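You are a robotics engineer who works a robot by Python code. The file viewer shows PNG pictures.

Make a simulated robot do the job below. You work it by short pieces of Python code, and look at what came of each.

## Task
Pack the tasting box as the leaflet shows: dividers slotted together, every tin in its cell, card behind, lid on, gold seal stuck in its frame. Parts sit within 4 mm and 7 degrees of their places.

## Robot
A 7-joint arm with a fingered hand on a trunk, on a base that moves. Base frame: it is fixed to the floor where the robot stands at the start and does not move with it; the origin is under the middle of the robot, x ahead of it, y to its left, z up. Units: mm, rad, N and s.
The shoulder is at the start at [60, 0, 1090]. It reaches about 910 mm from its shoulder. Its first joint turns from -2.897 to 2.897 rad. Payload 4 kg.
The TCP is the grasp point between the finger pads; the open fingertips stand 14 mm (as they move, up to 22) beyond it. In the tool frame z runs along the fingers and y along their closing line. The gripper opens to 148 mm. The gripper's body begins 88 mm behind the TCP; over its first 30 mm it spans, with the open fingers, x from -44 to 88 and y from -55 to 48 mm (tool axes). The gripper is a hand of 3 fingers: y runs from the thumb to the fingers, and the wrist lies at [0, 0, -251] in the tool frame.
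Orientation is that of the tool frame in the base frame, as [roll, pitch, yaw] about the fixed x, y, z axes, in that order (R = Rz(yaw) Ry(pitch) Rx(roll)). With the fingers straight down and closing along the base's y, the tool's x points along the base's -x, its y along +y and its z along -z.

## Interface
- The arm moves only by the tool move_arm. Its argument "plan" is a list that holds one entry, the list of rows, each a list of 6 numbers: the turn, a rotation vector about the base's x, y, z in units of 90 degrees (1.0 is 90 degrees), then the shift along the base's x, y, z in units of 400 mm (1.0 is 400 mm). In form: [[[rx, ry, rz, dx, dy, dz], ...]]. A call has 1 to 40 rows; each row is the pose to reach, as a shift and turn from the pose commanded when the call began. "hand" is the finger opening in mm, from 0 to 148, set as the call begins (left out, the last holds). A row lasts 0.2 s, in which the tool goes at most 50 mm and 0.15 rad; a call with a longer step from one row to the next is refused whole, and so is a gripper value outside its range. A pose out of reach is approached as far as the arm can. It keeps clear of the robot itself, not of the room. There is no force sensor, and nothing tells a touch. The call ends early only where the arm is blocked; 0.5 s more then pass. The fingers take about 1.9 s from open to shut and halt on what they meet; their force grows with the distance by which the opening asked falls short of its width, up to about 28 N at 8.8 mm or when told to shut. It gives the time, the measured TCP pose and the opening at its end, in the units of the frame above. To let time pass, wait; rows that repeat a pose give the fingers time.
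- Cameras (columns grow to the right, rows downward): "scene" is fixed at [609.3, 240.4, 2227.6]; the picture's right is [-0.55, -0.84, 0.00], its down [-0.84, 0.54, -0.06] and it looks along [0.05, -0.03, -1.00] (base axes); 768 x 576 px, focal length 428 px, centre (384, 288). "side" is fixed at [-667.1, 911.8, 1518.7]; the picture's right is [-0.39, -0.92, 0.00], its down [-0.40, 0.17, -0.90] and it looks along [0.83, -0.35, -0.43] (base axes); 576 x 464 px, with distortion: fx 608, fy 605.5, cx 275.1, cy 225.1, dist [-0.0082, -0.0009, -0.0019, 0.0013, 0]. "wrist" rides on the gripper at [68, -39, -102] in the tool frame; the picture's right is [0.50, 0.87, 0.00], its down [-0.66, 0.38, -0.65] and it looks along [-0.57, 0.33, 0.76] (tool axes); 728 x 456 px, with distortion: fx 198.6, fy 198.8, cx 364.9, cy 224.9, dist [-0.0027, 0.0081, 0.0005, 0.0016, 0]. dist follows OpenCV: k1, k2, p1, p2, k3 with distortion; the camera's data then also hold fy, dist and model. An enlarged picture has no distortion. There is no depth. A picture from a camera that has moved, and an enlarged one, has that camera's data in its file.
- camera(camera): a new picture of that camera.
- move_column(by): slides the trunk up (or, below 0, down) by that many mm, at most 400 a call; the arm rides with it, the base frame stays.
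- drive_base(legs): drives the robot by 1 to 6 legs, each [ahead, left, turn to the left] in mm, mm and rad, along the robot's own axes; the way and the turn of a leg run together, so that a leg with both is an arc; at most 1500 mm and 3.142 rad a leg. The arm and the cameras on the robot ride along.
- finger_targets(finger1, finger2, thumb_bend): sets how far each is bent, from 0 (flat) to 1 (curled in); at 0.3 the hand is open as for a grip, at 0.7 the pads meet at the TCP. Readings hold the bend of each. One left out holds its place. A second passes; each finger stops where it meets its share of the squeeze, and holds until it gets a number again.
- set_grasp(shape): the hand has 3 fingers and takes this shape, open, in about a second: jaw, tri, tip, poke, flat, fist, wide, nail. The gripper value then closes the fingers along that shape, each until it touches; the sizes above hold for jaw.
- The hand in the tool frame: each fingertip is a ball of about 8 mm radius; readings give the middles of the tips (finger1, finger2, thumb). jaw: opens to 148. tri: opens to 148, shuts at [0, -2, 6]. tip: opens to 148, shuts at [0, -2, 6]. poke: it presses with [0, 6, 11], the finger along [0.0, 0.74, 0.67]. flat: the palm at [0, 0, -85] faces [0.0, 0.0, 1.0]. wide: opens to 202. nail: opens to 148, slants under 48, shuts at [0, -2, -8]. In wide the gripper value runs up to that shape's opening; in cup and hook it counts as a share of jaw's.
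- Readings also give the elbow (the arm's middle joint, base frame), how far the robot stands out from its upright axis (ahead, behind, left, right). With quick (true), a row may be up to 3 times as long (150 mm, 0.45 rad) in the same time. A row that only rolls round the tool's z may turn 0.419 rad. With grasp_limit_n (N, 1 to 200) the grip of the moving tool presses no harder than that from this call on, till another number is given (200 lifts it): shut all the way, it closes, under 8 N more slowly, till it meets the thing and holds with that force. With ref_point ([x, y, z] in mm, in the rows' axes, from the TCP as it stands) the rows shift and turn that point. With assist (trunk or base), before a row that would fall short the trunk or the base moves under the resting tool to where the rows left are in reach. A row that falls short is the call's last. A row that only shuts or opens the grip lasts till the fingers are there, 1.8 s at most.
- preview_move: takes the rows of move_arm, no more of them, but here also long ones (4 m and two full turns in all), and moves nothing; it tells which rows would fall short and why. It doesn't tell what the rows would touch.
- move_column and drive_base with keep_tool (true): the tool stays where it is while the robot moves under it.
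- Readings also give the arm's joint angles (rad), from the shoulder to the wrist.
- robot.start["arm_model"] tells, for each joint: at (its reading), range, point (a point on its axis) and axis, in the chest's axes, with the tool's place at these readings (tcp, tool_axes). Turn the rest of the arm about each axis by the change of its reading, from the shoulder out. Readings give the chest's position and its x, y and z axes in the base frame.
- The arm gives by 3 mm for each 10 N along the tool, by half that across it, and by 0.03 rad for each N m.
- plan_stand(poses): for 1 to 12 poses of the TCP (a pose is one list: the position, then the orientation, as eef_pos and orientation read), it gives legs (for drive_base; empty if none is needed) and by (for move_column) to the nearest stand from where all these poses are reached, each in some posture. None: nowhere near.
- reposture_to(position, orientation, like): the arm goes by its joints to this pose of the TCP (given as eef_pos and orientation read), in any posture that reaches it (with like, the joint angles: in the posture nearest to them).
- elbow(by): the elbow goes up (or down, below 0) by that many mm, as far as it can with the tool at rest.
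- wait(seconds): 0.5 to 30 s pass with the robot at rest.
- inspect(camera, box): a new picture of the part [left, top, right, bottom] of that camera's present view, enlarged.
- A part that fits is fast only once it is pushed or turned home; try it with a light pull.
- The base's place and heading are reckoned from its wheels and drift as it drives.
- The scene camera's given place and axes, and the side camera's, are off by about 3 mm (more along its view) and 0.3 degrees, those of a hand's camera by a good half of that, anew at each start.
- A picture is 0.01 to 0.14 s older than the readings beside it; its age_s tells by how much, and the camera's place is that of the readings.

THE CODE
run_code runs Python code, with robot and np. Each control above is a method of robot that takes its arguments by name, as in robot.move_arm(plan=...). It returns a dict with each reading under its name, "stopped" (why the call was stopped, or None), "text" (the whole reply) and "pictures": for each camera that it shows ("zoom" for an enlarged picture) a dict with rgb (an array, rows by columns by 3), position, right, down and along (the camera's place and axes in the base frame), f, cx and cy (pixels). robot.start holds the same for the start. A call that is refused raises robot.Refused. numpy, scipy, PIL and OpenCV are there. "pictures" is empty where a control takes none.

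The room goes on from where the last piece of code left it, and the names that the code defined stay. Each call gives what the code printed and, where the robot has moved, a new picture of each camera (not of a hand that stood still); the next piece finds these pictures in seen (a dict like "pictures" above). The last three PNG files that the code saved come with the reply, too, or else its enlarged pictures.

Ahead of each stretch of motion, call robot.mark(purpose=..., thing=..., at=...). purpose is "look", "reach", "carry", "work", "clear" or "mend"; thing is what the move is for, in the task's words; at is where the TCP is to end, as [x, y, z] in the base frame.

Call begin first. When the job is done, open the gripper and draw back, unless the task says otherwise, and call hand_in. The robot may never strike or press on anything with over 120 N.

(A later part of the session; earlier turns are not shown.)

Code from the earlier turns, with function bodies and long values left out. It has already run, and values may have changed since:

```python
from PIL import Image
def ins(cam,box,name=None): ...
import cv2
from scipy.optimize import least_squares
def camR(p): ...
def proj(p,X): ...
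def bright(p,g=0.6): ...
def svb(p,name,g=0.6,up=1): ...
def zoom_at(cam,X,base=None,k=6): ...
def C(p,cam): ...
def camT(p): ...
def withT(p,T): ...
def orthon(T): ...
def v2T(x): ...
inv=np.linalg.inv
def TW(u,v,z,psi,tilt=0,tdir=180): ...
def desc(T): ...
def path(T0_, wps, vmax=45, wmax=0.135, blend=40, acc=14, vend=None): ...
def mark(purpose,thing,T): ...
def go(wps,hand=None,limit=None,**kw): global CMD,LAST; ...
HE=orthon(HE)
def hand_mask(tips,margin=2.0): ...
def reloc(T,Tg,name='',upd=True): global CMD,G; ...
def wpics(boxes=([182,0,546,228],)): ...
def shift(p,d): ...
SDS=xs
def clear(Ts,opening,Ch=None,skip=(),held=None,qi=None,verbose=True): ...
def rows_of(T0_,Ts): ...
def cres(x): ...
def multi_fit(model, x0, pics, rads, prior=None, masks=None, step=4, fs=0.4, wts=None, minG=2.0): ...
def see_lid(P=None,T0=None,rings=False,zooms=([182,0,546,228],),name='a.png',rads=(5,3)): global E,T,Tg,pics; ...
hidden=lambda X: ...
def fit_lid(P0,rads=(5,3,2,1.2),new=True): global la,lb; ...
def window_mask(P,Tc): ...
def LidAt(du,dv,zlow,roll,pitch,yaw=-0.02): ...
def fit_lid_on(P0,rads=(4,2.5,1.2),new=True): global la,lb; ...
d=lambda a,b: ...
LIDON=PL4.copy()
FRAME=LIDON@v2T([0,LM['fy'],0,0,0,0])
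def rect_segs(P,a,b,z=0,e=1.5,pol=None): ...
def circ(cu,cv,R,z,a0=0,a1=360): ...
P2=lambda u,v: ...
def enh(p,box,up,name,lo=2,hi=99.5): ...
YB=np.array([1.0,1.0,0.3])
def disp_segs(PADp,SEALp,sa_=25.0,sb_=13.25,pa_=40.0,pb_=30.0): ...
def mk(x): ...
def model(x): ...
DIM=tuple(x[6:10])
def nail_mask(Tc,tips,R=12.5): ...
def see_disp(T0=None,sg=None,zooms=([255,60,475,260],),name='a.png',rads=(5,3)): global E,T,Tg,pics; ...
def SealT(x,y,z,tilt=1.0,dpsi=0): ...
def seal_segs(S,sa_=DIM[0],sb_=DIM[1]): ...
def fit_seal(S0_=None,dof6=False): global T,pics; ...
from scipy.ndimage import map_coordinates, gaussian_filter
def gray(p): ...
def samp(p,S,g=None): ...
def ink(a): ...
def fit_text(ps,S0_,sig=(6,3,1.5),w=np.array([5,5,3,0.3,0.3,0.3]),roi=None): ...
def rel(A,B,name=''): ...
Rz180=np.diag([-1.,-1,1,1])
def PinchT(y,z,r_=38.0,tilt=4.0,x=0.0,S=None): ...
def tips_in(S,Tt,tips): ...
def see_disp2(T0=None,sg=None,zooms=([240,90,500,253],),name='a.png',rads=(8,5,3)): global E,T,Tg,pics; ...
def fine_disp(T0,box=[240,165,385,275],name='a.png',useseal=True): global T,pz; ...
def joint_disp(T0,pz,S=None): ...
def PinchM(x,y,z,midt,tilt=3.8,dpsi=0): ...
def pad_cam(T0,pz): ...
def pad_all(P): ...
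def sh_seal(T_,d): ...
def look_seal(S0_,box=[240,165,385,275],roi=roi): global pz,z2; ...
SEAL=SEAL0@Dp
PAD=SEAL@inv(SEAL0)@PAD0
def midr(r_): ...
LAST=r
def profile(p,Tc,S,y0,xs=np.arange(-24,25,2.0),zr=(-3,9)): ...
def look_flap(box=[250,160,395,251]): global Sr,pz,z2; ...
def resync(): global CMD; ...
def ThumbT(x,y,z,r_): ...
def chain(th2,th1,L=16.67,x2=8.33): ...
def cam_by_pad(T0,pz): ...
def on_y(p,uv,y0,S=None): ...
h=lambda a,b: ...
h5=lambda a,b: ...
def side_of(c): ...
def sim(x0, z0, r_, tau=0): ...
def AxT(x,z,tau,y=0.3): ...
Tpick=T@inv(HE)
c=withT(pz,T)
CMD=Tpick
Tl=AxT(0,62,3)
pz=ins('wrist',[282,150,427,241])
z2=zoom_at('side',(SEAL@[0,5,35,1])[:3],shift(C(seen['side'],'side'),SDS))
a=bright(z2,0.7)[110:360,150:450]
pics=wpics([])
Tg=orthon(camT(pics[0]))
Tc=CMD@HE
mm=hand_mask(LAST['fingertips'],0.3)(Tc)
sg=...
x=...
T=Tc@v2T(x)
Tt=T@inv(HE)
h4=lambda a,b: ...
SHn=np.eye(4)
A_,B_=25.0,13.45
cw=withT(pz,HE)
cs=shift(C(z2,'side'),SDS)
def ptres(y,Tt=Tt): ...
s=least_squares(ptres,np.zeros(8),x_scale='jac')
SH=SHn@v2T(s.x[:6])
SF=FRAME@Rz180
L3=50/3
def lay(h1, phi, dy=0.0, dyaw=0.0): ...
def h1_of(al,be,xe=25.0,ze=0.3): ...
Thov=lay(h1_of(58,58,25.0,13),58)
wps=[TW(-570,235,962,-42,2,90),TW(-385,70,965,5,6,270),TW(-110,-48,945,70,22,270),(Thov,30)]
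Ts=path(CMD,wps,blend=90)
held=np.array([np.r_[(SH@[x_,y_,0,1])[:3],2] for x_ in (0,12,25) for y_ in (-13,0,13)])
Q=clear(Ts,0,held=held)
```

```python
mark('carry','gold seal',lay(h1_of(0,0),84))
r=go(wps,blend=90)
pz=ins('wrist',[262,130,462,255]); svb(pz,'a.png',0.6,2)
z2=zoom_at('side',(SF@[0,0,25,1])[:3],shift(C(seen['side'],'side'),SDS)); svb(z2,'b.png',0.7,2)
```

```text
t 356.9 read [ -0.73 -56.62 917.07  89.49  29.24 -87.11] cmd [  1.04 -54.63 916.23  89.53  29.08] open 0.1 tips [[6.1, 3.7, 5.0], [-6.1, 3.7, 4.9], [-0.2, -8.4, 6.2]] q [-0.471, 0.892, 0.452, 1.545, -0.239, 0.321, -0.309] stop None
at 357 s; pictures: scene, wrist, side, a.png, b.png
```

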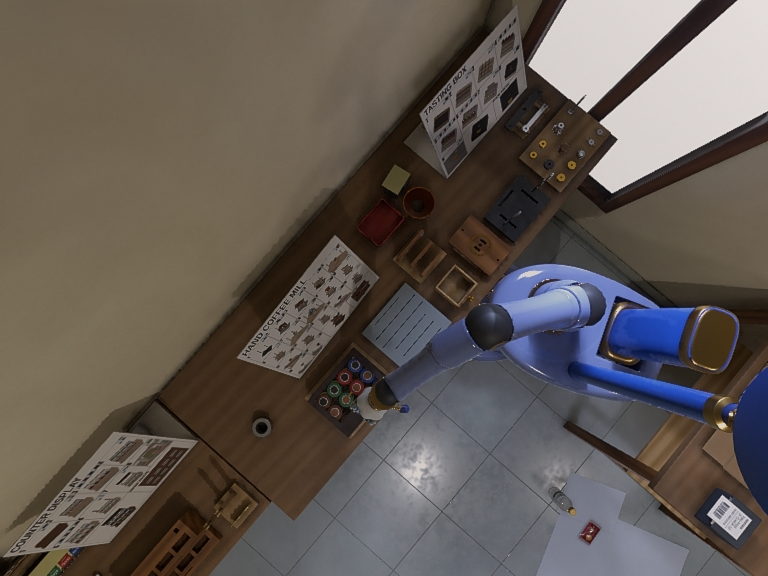

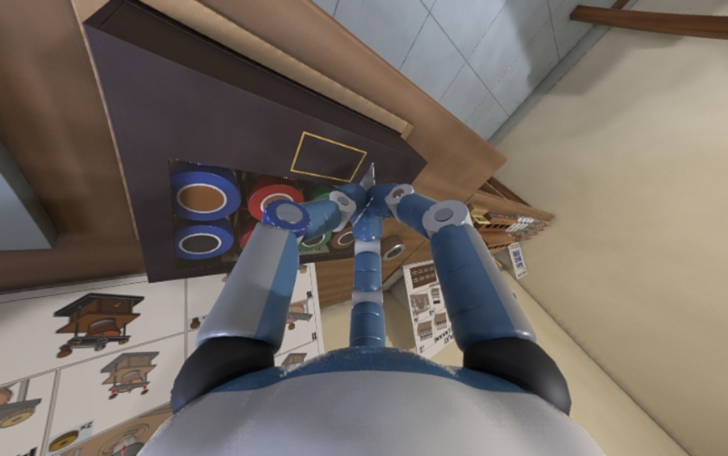

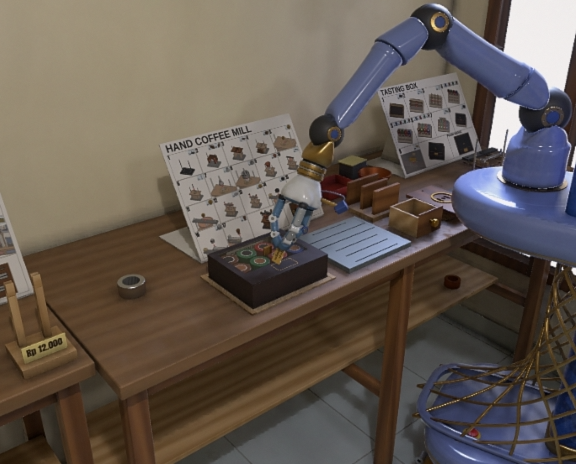

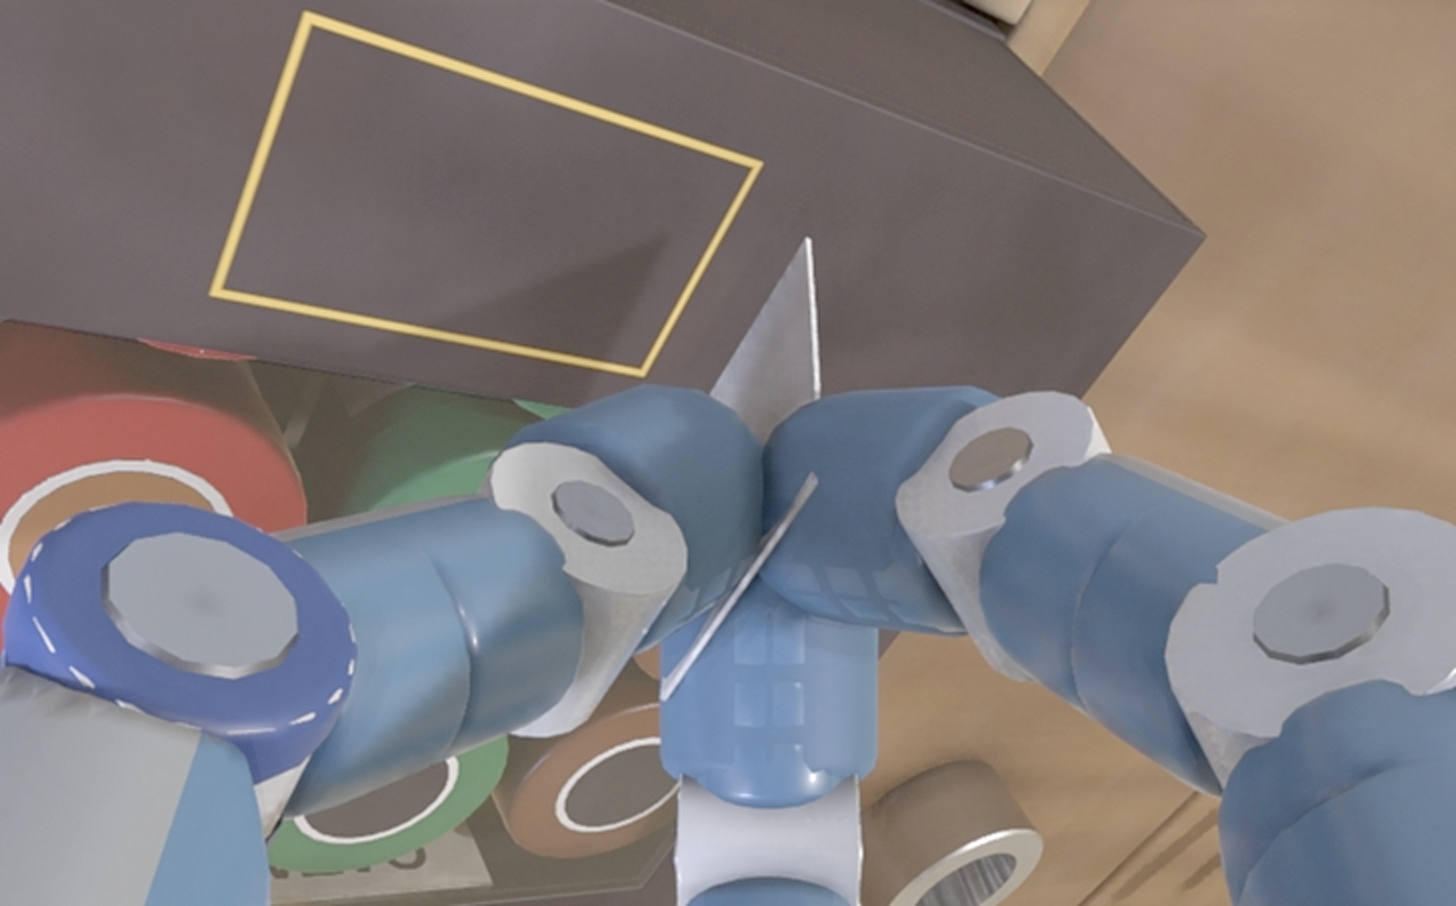

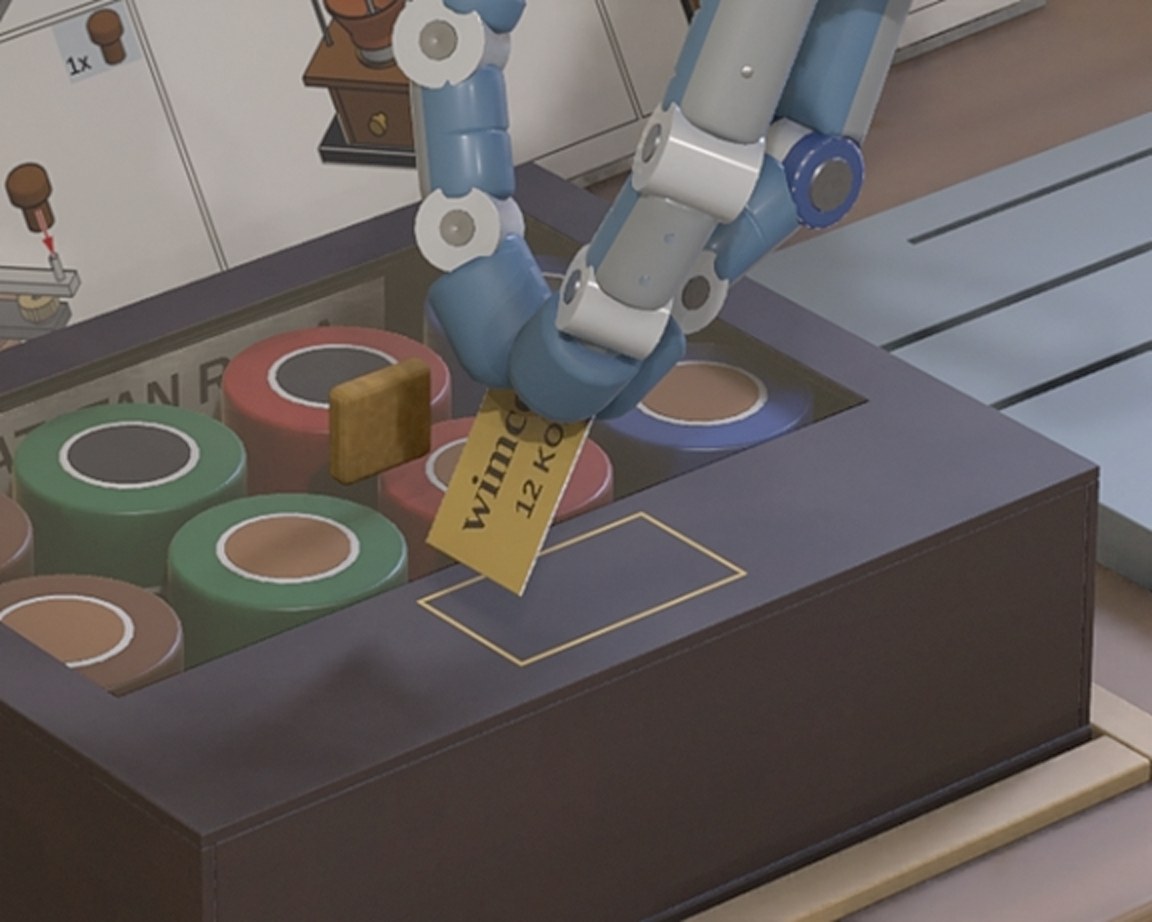

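```python
pzH,z2H=pz,z2
T=see_lid(P=LIDON,name='c.png',rads=(8,5,3))
# frame corners (middle of the line), wrist and side
def frame_fit(p,Tc=None):
    im=p['rgb'].astype(float); f=gaussian_filter(np.clip(im[...,0]-im[...,2],0,None),0.8); return f
FA,FB=26.7,14.8
def line_pts(c,f,a,b,mask=None,rad=7,n=14):
    out=[]
    for t in np.linspace(0.1,0.9,n):
        X=a+t*(b-a)
        if mask is not None and mask(X): continue
        q=proj(c,X); d=proj(c,X+0.01*(b-a))-q; nn=np.array([-d[1],d[0]])/np.linalg.norm(d); s_=np.arange(-rad,rad+.01,0.25)
        v=map_coordinates(f,[q[1]+s_*nn[1],q[0]+s_*nn[0]],order=1); w_=np.clip(v-0.5*v.max(),0,None)
        if v.max()>15 and w_[0]==0 and w_[-1]==0: out.append((X,q+nn*(s_*w_).sum()/w_.sum(),nn))
    return out
def frame_obs(c,mask=None,rad=7):
    f=frame_fit(c); P=[(SF@[x_,y_,0,1])[:3] for x_,y_ in ((FA,FB),(-FA,FB),(-FA,-FB),(FA,-FB))]
    return sum([line_pts(c,f,P[i],P[(i+1)%4],mask,rad) for i in range(4)],[])
ob=frame_obs(withT(pzH,T),rad=9); print(len(ob),np.round([np.dot(proj(withT(pzH,T),X)-q,n) for X,q,n in ob],1))
cs=shift(C(z2H,'side'),SDS); obs=frame_obs(cs,rad=6); print(len(obs),np.round([np.dot(proj(cs,X)-q,n) for X,q,n in obs],1))
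```

```text
fit n [237] med 0.389
fit n [214, 124] med 0.257
tool [  3.35 -56.44 915.47  90.12  28.91 -91.26] minus cmd [ 2.31 -1.81 -0.76  0.59]
56 [ 0.3  0.3  0.3  0.4  0.4  0.4  0.5  0.5  0.6  0.6  0.6  0.7  0.7  0.7 -1.9 -1.7 -1.6 -1.4 -1.2 -1.  -0.8 -0.7 -0.5 -0.4 -0.2 -0.   0.1  0.3 -1.3
 -1.3 -1.2 -1.2 -1.1 -1.1 -1.  -0.9 -0.9 -0.8 -0.8 -0.7 -0.7 -0.7  3.   3.2  3.4  3.7  3.9  4.1  4.4  4.6  4.9  5.1  5.4  5.6  5.8  6.1]
49 [-0.3 -0.4 -0.4 -0.4 -0.4 -0.3 -0.3 -0.3 -0.4 -0.3 -0.4 -0.3 -0.3 -0.3 -0.1 -0.1 -0.1 -0.1 -0.1 -0.1 -0.1 -0.1 -0.2 -0.2 -0.2 -0.2 -0.2  0.1  0.2
  0.2  0.2  0.2  0.1  0.2  0.2  0.2  0.   0.1  0.1  0.1  0.1  0.  -0.   0.  -0.  -0.  -0.  -0.  -0. ]
at 357 s; pictures: c.png
```

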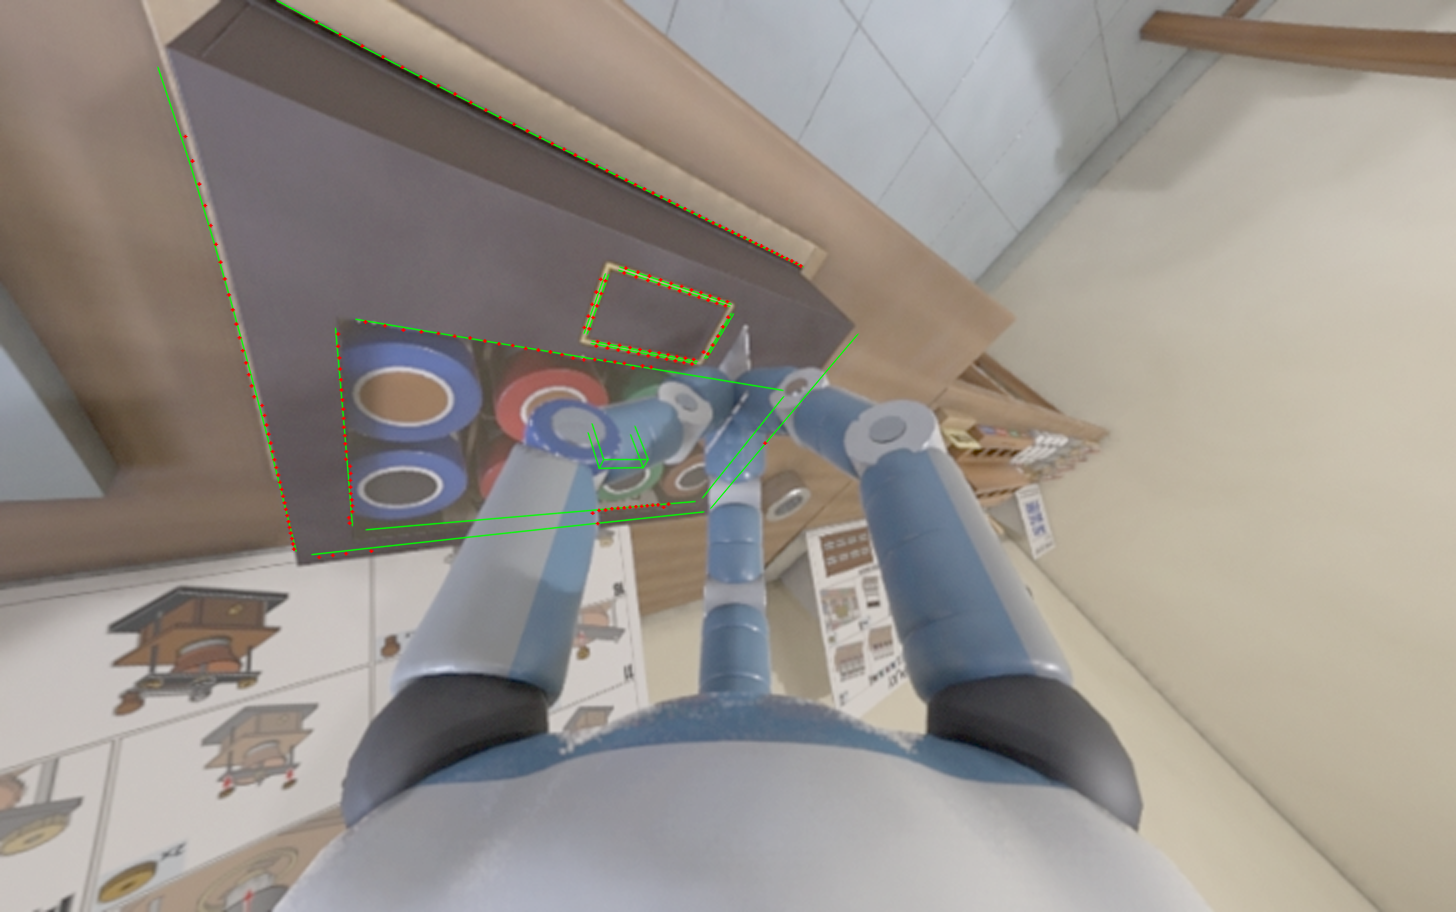

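```python
def cam_by_frame(T0,p,mask=False,rads=(14,7)):
    T_=T0
    for rad in rads:
        ob=frame_obs(withT(p,T_),hand_mask(LAST['fingertips'],0.5)(T_) if mask else None,rad=rad)
        X=np.array([o[0] for o in ob]); q=np.array([o[1] for o in ob]); n=np.array([o[2] for o in ob])
        s=least_squares(lambda x:np.r_[np.sum((proj(withT(p,T0@v2T(x)),X)-q)*n,1),0.3*x[:3]/3,0.3*x[3:]/0.005],np.zeros(6),x_scale='jac',loss='cauchy',f_scale=0.5); T_=T0@v2T(s.x)
    print('frame n',len(ob),'med',np.median(np.abs(s.fun)).round(2),'tool',desc(T_@inv(HE)),'minus cmd',desc(T_@inv(HE))[:4]-desc(CMD)[:4]); return T_
T=cam_by_frame(T,pzH)
T1=T.copy()
T=see_lid(P=LIDON,T0=T1,name='c.png',rads=(3,2))
def tri2(c1,q1,c2,q2):
    s=least_squares(lambda X:np.r_[proj(c1,X)-q1,proj(c2,X)-q2],SF[:3,3]+[0,0,20]); return (inv(SF)@np.r_[s.x,1])[:3].round(2),s.fun.round(1)
for T_ in (T1,T):
    Tt=T_@inv(HE); print('model: end corners',[((inv(SF)@Tt@SH@[25,y_,0,1])[:3]).round(1).tolist() for y_ in (13.45,-13.45)])
    print('  seen front corner',tri2(withT(pzH,T_),h(809,238),cs,h(520,595)))
print('side, back corner on x of front',on_y(cs,h(427,541),-13.45,SF),on_y(cs,h(520,595),13.45,SF))
```

```text
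frame n 56 med 0.01 tool [  2.21 -55.4  917.79  89.56  29.38 -86.75] minus cmd [ 1.17 -0.76  1.56  0.03]
fit n [231] med 0.23
fit n [230, 134] med 0.365
tool [  2.38 -55.66 917.7   89.66  29.27 -87.77] minus cmd [ 1.34 -1.03  1.47  0.14]
model: end corners [[26.6, 14.7, 15.0], [26.7, -12.1, 14.7]]
  seen front corner (array([26.35, 14.25, 13.79]), array([-0. , -0.1, -0.1, -0.1]))
model: end corners [[26.7, 14.6, 14.7], [26.8, -12.3, 14.7]]
  seen front corner (array([26.29, 14.18, 13.74]), array([-0. , -0. , -0.1, -0.1]))
side, back corner on x of front [ 25.7 -13.5  12.9] [25.7 13.4 13.3]
at 357 s; pictures: c.png
```

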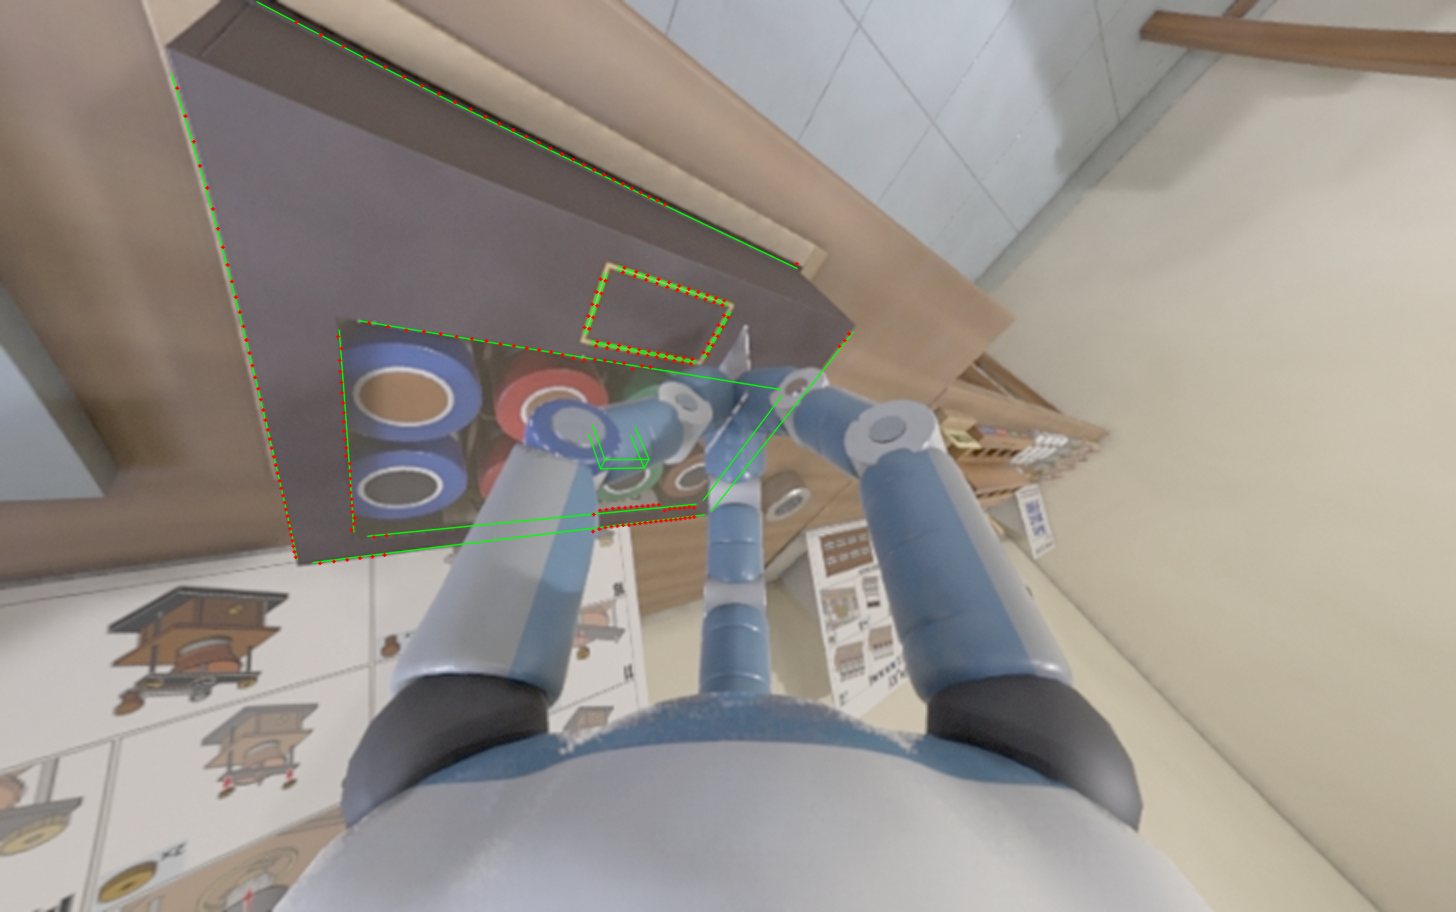

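```python
T=T1; Tt=T@inv(HE); cwH=withT(pzH,HE)
def ptres2(y):
    S=SH@v2T(y); P=lambda x_,y_,z_=-0.3:(S@[x_,y_,z_,1])[:3]; r_=[]
    for X,q in ((P(-A_,B_),(813,478)),(P(-A_,-B_),(664,698)),(P(A_,B_),(808,238))): r_+=list(proj(cwH,X)-h(*q))
    a,b=proj(cwH,np.array([P(A_,B_,-0.6),P(A_,-B_,-0.6)])); d=(b-a)/np.linalg.norm(b-a); r_.append(np.cross(np.r_[d,0],np.r_[np.array(h(711,393))-a,0])[2])
    for X,q in ((P(A_,B_),(521,595)),(P(A_,-B_,0),(427,541))): r_+=list((proj(cs,(Tt@np.r_[X,1])[:3])-h(*q))*1.5)
    for e,q in ((B_,(591,420)),(-B_,(488,393))):
        a,b=proj(cs,np.array([(Tt@np.r_[P(x_,e,-0.15),1])[:3] for x_ in (A_,-A_)])); d=(b-a)/np.linalg.norm(b-a); r_.append(1.5*np.cross(np.r_[d,0],np.r_[np.array(h(*q))-a,0])[2])
    return np.r_[r_,0.3*y[:3],0.3*y[3:]/0.02]
s=least_squares(ptres2,np.zeros(6),x_scale='jac'); print(s.x.round(3),s.fun.round(1))
SH=SH@v2T(s.x); print(SH.round(3)); print('tips in the strip frame',tips_in(SH,np.eye(4),LAST['fingertips']))
print('end corners',[((inv(SF)@Tt@SH@[25,y_,-0.3,1])[:3]).round(1).tolist() for y_ in (13.45,-13.45)])
reloc(T,Tg,'seal over frame')
from scipy.optimize import brentq
def beta_of(al,ph):
    f=lambda be:(ph-be)*np.cos(np.radians(al))-(be-al)*(np.cos(np.radians(al))+np.cos(np.radians(be)))
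    return brentq(f,al-1e-6,ph+1e-6)
LAY=[(58,58),(45,61),(30,65),(15,69),(0,73)]
for al,ph in LAY:
    be=beta_of(al,ph); T_=lay(h1_of(al,be),ph); print(al,round(be),ph,h1_of(al,be).round(1),desc(T_),tips_in(SF,T_,LAST['fingertips'])[2])
```

```text
[ 0.94 -0.7  -0.08  0.    0.02  0.01] [ 0.3  1.1  0.1 -0.3 -0.1 -0.1 -0.3 -0.5 -0.2 -1.   0.  -1.8 -0.5  0.3 -0.2 -0.   0.   0.4  0.1]
[[-0.01  1.    0.01 -0.27]
 [ 0.03 -0.01  1.   -0.37]
 [ 1.    0.01 -0.03 23.19]
 [ 0.    0.    0.    1.  ]]
tips in the strip frame [[-18.1, 6.2, 4.7], [-18.1, -6.0, 4.5], [-17.2, 0.0, -7.5]]
end corners [[26.2, 14.2, 13.8], [26.4, -12.7, 13.3]]
vision [  2.21 -55.4  917.79  89.56  29.38 -86.75] | minus cmd [ 1.17 -0.76  1.56  0.03]
58 58 58 [ 7.3 28.6] [  0.13 -55.48 904.1   89.53  30.45 -88.8 ] [-3.5, 0.0, 32.3]
45 51 61 [ 2.6 24.9] [ -3.88 -55.48 900.81  89.52  27.45 -88.68] [-8.0, 0.0, 29.2]
30 42 65 [-1.8 19.8] [ -7.29 -55.48 896.09  89.5   23.45 -88.49] [-12.1, 0.0, 24.8]
15 34 69 [-4.9 13.9] [ -9.46 -55.49 890.47  89.49  19.45 -88.21] [-14.9, 0.0, 19.6]
0 25 73 [-6.8  7.4] [-10.27 -55.49 884.19  89.47  15.46 -87.78] [-16.3, 0.0, 13.7]
at 357 s; pictures: none, as the robot has not moved
```

```python
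wps=[(lay(h1_of(58,58,25.0,0.4),58),4)]+[(lay(h1_of(al,beta_of(al,ph),24.8),ph),12) for al,ph in LAY[1:]]
Ts=path(CMD,wps,blend=1.5); print(len(Ts))
r=go(wps,blend=1.5)
def look_lay(box=[282,140,442,240]):
    global pz,z2,T,cs
    pz=ins('wrist',box); svb(pz,'a.png',0.6,2)
    try: T=cam_by_frame(CMD@HE,pz,mask=True); print('tips',tips_in(SF,T@inv(HE),LAST['fingertips']))
    except Exception as e: print('no fit',e)
    z2=zoom_at('side',(SF@[0,0,10,1])[:3],shift(C(seen['side'],'side'),SDS)); cs=shift(C(z2,'side'),SDS)
    a=bright(z2,0.7)[130:330,170:410]; Image.fromarray(cv2.resize(a,None,fx=5,fy=5,interpolation=cv2.INTER_CUBIC)).save('b.png')
look_lay()
```

```text
12
t 359.7 read [-12.66 -57.43 883.71  89.56  15.06 -88.23] cmd [-10.47 -55.49 884.19  89.47  15.46] open 0.1 tips [[6.1, 3.7, 5.0], [-5.4, 3.6, 4.3], [-0.2, -8.4, 6.2]] q [-0.623, 0.979, 0.325, 1.347, -0.262, 0.616, -0.236] stop None
frame n 8 med 0.03 tool [-10.41 -56.86 883.51  89.66  15.37 -87.51] minus cmd [ 0.06 -1.37 -0.68  0.18]
tips [[-5.0, 7.5, 17.5], [-5.4, -4.0, 18.0], [-16.4, 1.4, 13.1]]
at 360 s; pictures: scene, wrist, side, a.png, b.png
```

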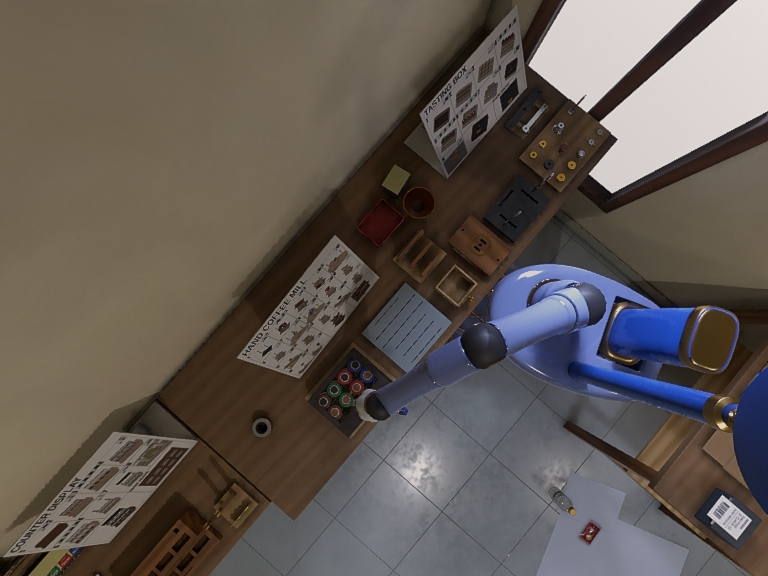

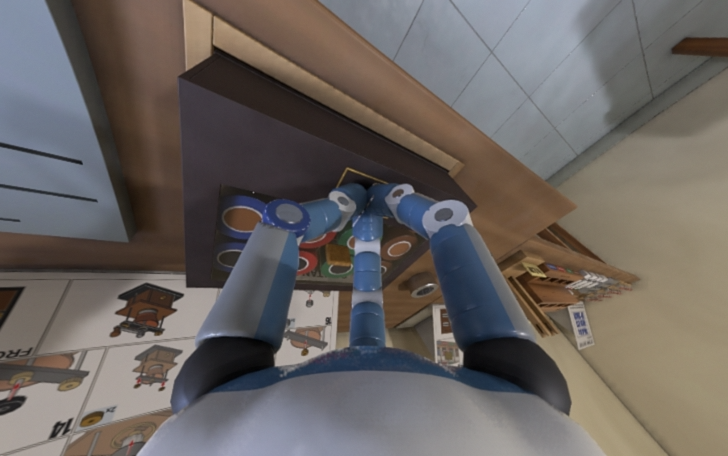

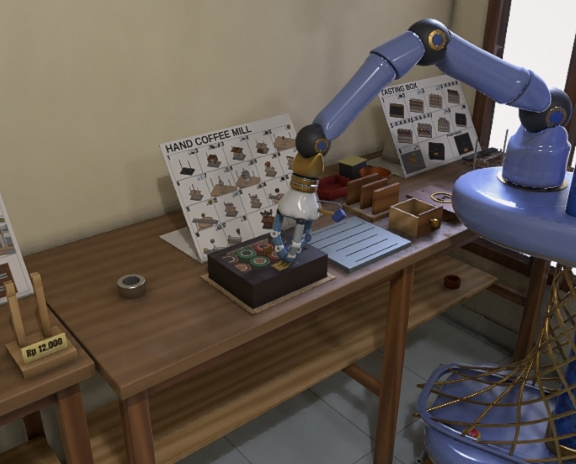

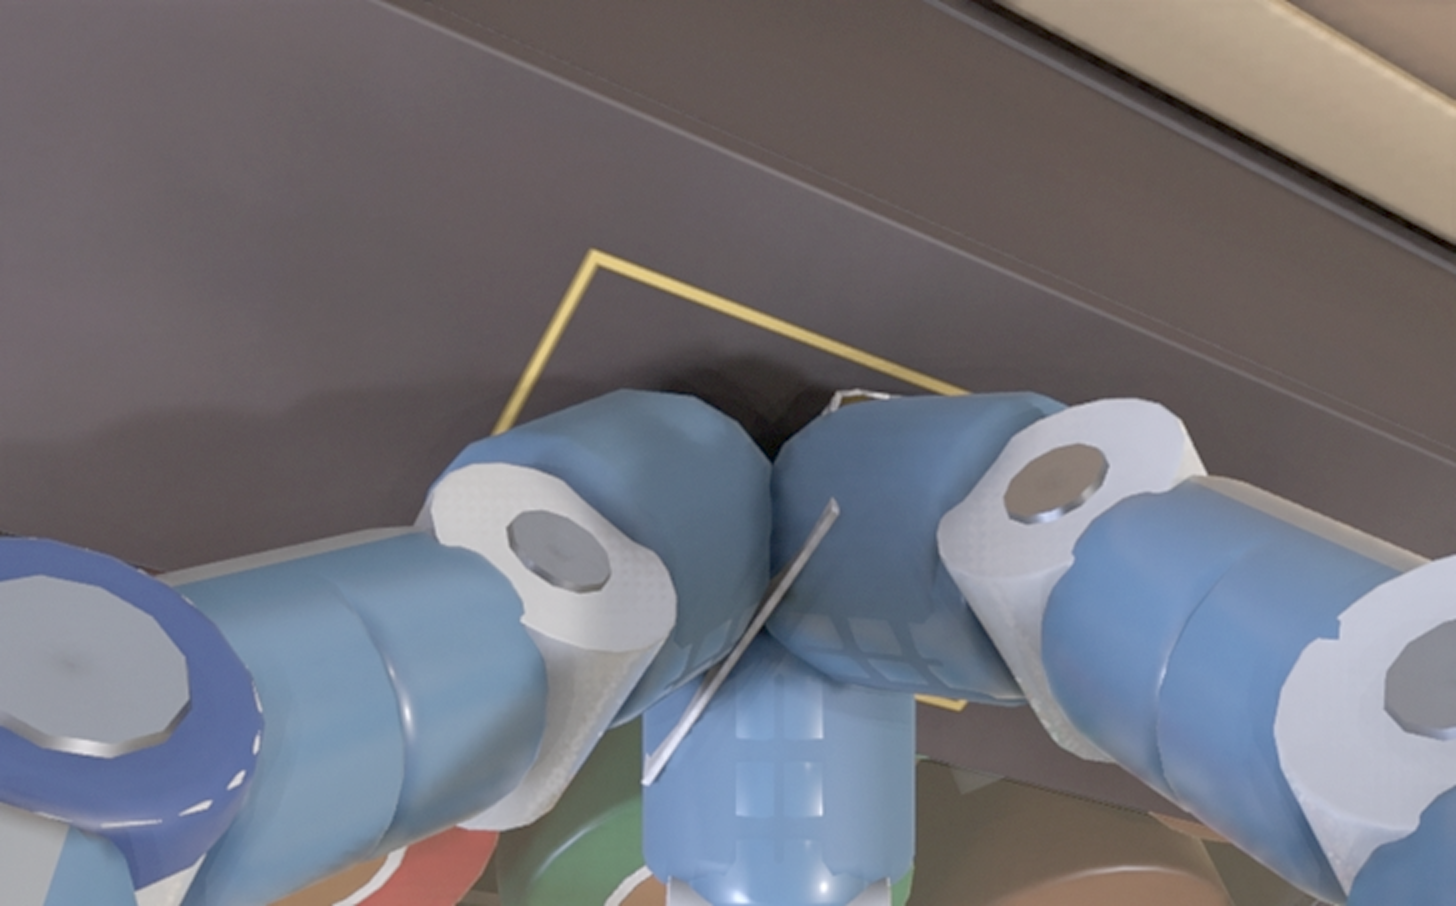

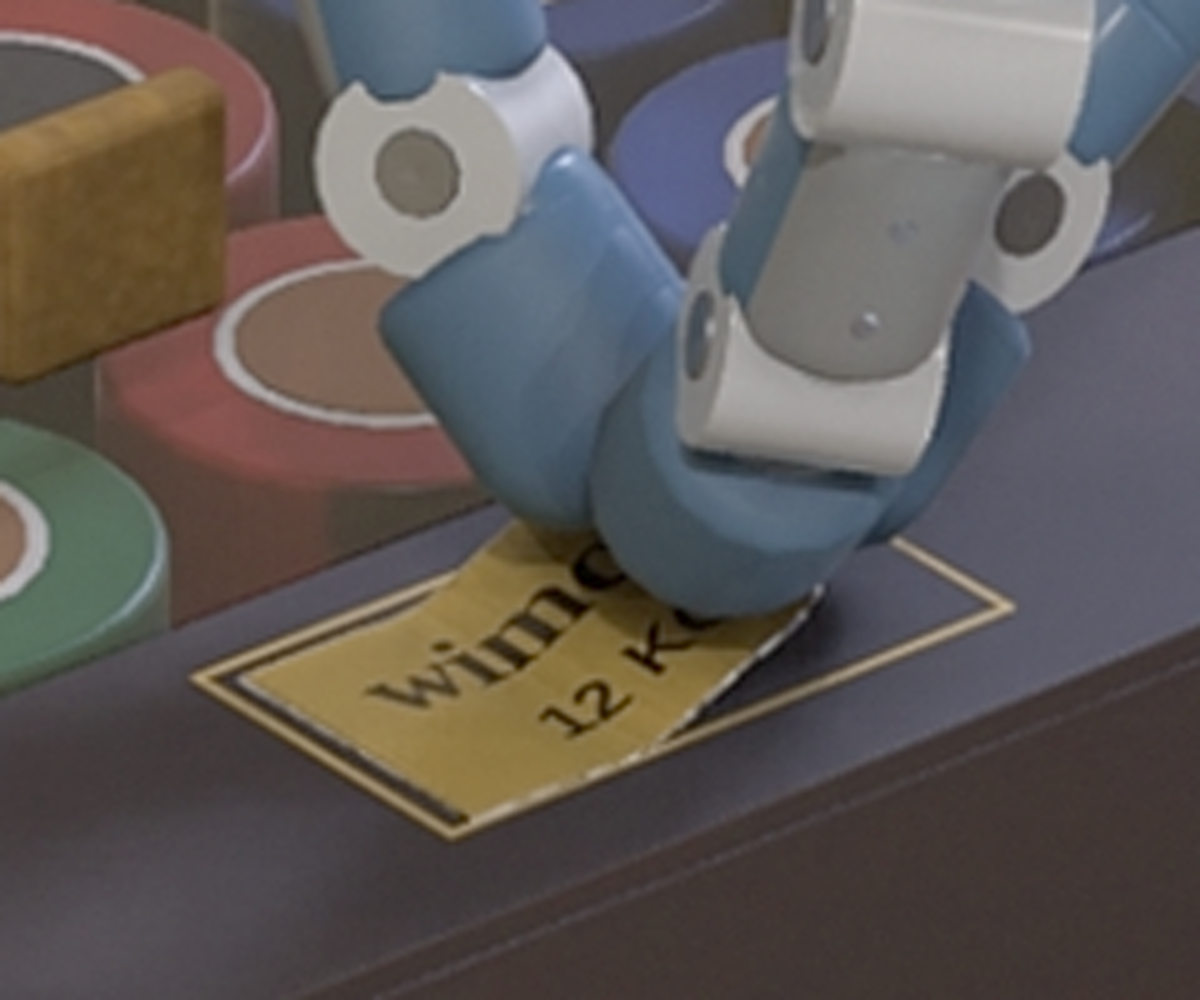

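```python
def on_z(p,uv,z0,S):
    d=camR(p).T@np.array([(uv[0]-p['cx'])/p['f'],(uv[1]-p['cy'])/p['f'],1]); o=(inv(S)@np.r_[p['position'],1])[:3]; d=S[:3,:3].T@d
    return (o+d*(z0-o[2])/d[2]).round(1)
print('end corners',on_z(cs,h5(238,679),0.6,SF),on_z(cs,h5(470,818),0.6,SF),'frame corners',[on_z(cs,h5(*q),0,SF).tolist() for q in ((201,678),(455,832),(1005,606))])
T=cam_by_frame(T,pz,mask=False,rads=(5,4)); print(tips_in(SF,T@inv(HE),LAST['fingertips']))
print('hinge 1 seen',on_y(withT(pz,T),h(838,394),14.6,SF),'model',(inv(SF)@T@inv(HE)@SH@[-L3/2,13.45,-0.3,1])[:3].round(1))
```

```text
end corners [ 25.3 -11.8   0.6] [25.1 14.9  0.6] frame corners [[26.6, -14.4, 0.0], [26.6, 15.0, 0.0], [-26.4, 14.7, 0.0]]
frame n 9 med 0.01 tool [-10.4  -56.86 883.51  89.68  15.36 -87.49] minus cmd [ 0.07 -1.37 -0.68  0.2 ]
[[-5.0, 7.6, 17.5], [-5.4, -4.0, 18.0], [-16.4, 1.4, 13.1]]
hinge 1 seen [-6.2 14.6  6.7] model [-7.  14.8  6.7]
at 360 s; pictures: none, as the robot has not moved
```

```python
pics=wpics([]); Tg=orthon(camT(pics[0])); reloc(T,Tg,'first third down')
wps=[(lay(h1_of(0,15,24.8),79),10),(lay(h1_of(0,5,24.8),85),10)]
r=go(wps,blend=3)
look_lay()
```

```text
vision [-10.4  -56.86 883.51  89.68  15.36 -87.49] | minus cmd [ 0.07 -1.37 -0.68  0.2 ]
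t 361.6 read [ -8.27 -54.76 877.66  89.05   3.19 -79.56] cmd [ -8.88 -55.5  878.89  89.43   3.49] open 0.1 tips [[6.1, 3.7, 5.0], [-5.4, 3.6, 4.3], [-0.2, -8.4, 6.2]] q [-0.716, 1.119, 0.283, 1.021, -0.271, 0.988, -0.22] stop None
frame n 14 med 0.04 tool [ -8.99 -56.13 878.25  89.24   3.59 -80.54] minus cmd [-0.11 -0.63 -0.64 -0.19]
tips [[-4.5, 6.8, 11.3], [-4.8, -4.7, 11.9], [-16.6, 0.7, 9.3]]
at 362 s; pictures: scene, wrist, side, a.png, b.png
```

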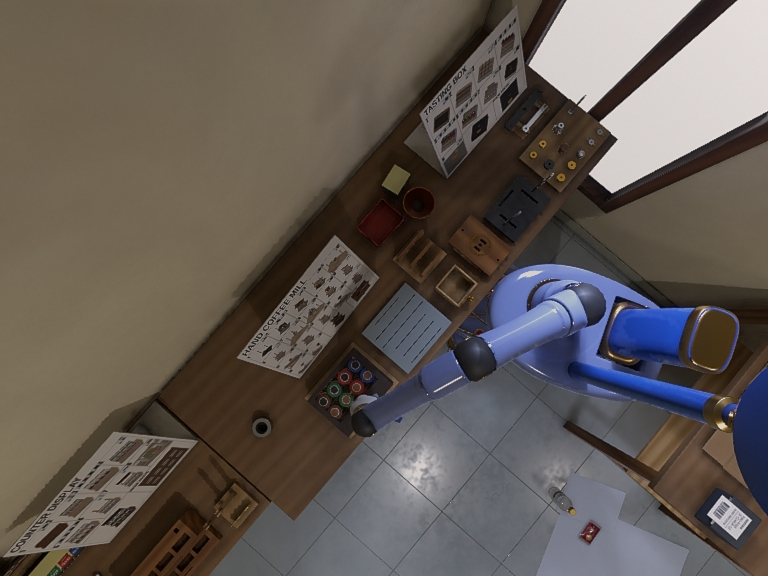

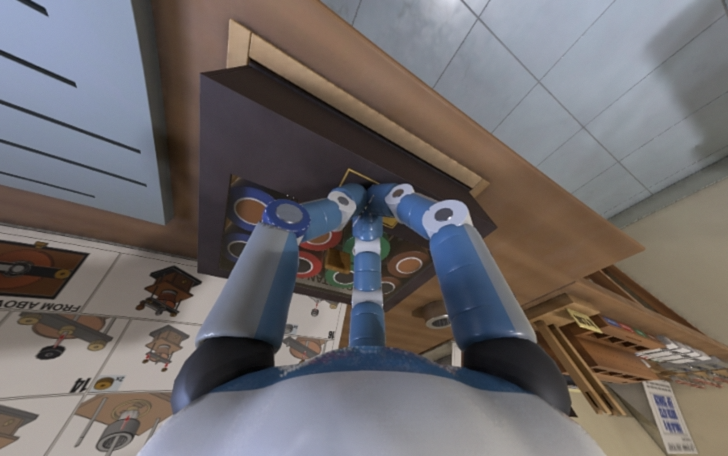

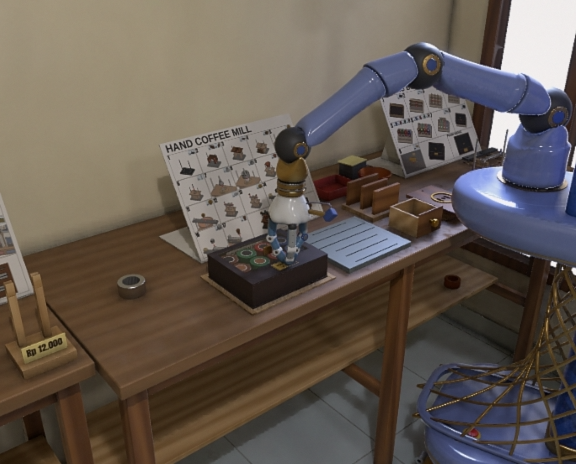

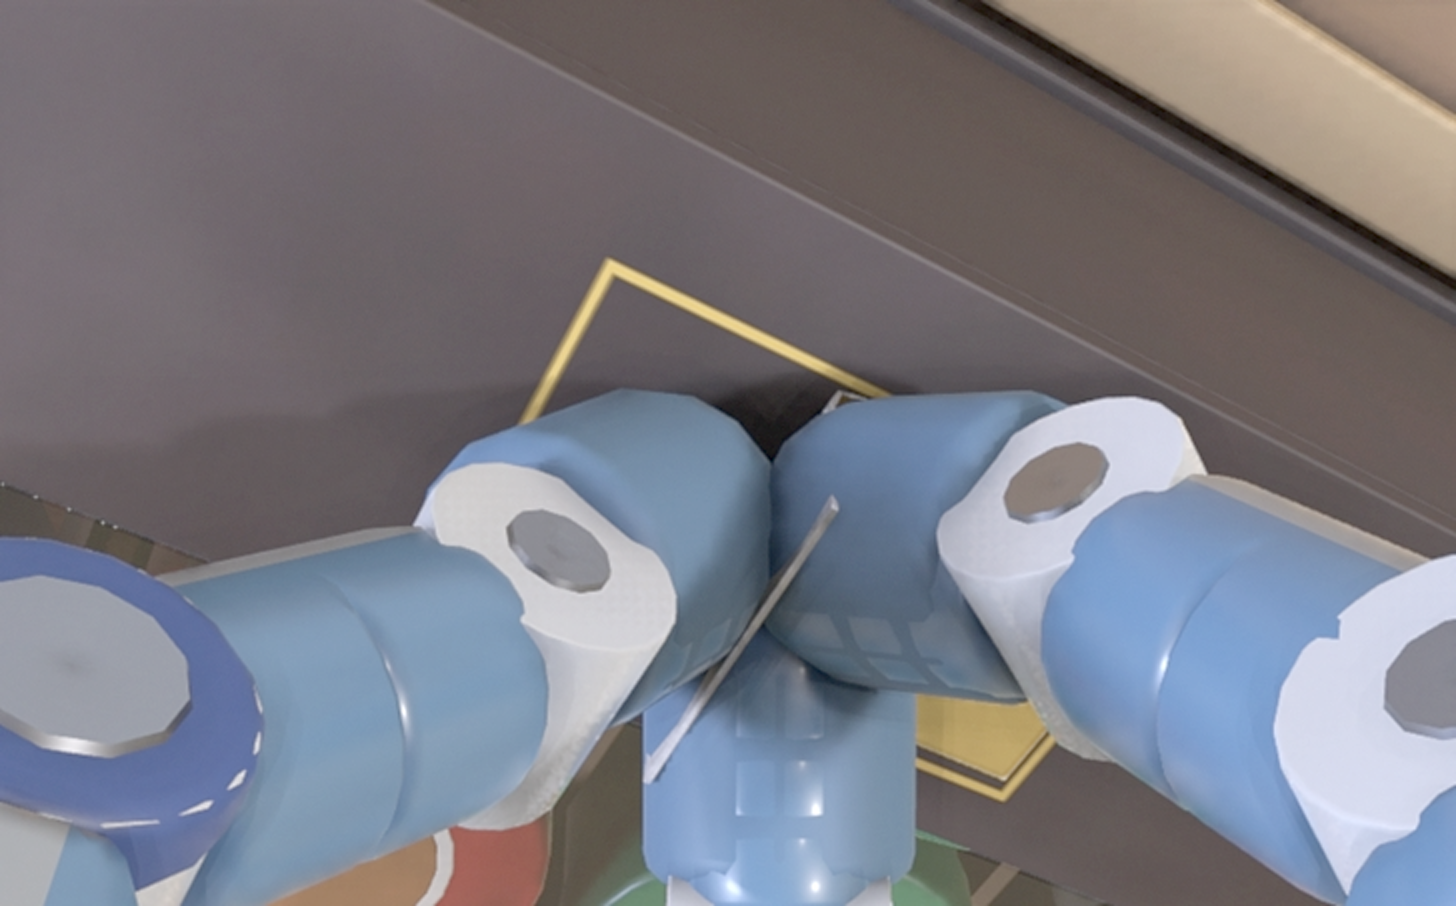

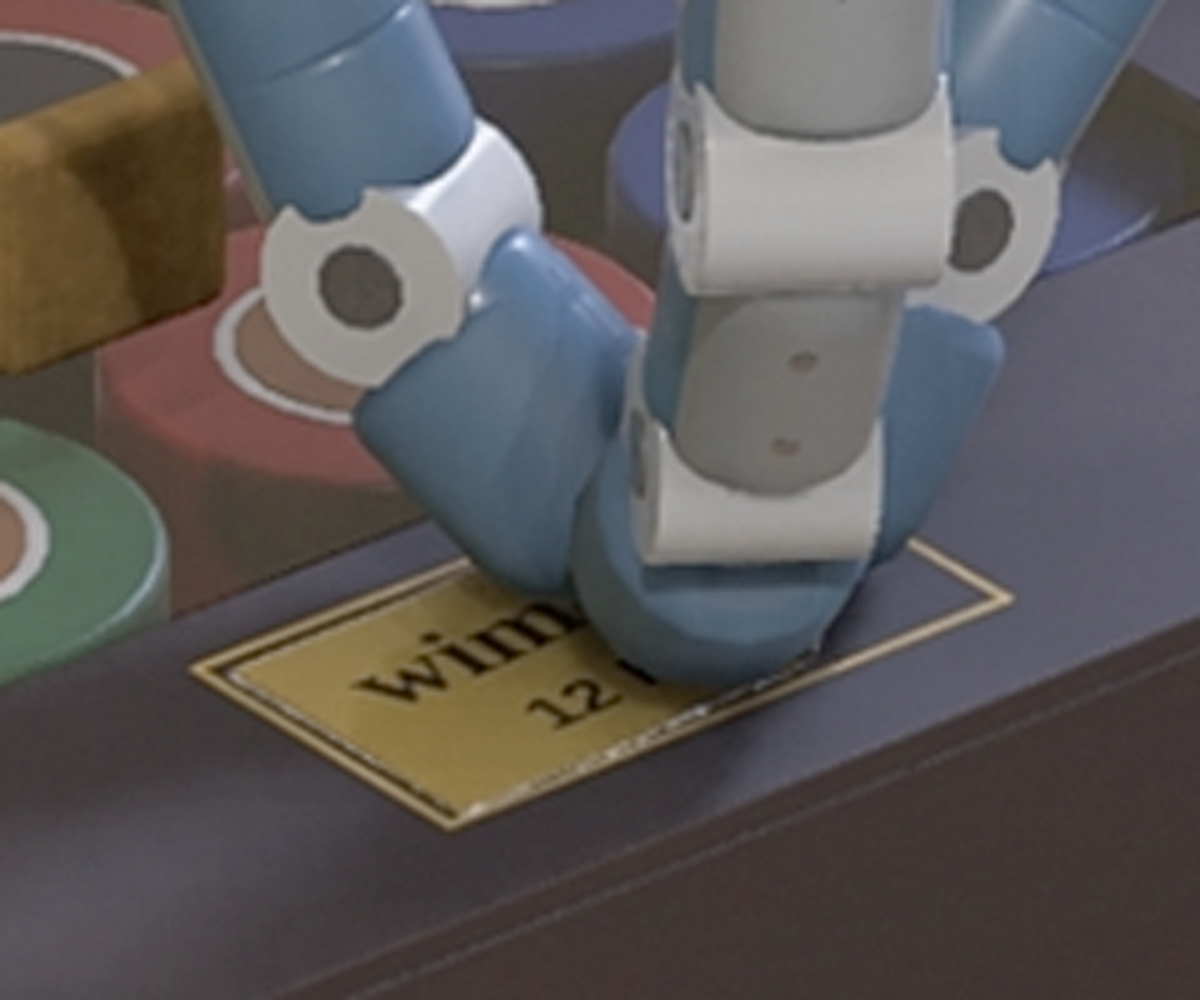

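```python
print('end corners',on_z(cs,h5(228,675),0.6,SF),on_z(cs,h5(462,812),0.6,SF),'frame corners',[on_z(cs,h5(*q),0,SF).tolist() for q in ((199,669),(452,822),(1003,597))])
Tp=lay([-8.5,-3.5],88); print(tips_in(SF,Tp,LAST['fingertips']))
mark('work','gold seal',Tp)
r=go([(lay([-8.5,0.0],87),5),(Tp,2),],blend=0.5)
look_lay()
```

```text
end corners [ 25.5 -12.7   0.6] [25.  13.9  0.6] frame corners [[25.9, -15.6, 0.0], [25.8, 13.7, 0.0], [-27.2, 13.6, 0.0]]
[[-3.9, 6.2, 6.5], [-4.1, -5.3, 7.1], [-16.1, 0.0, 5.1]]
t 363.1 read [ -8.11 -53.69 875.86  89.12   0.55 -52.56] cmd [ -8.12 -55.51 873.61  89.42   0.72] open 0.1 tips [[6.1, 3.7, 5.0], [-5.4, 3.6, 4.3], [-0.4, -7.7, 6.0]] q [-0.74, 1.166, 0.272, 0.925, -0.276, 1.075, -0.22] stop None
frame n 11 med 0.03 tool [ -8.27 -54.73 873.97  89.26   0.77 -43.63] minus cmd [-0.15  0.79  0.36 -0.16]
tips [[-4.0, 5.4, 6.8], [-4.3, -6.1, 7.4], [-15.5, -1.0, 5.7]]
at 363 s; pictures: scene, wrist, side, a.png, b.png
```

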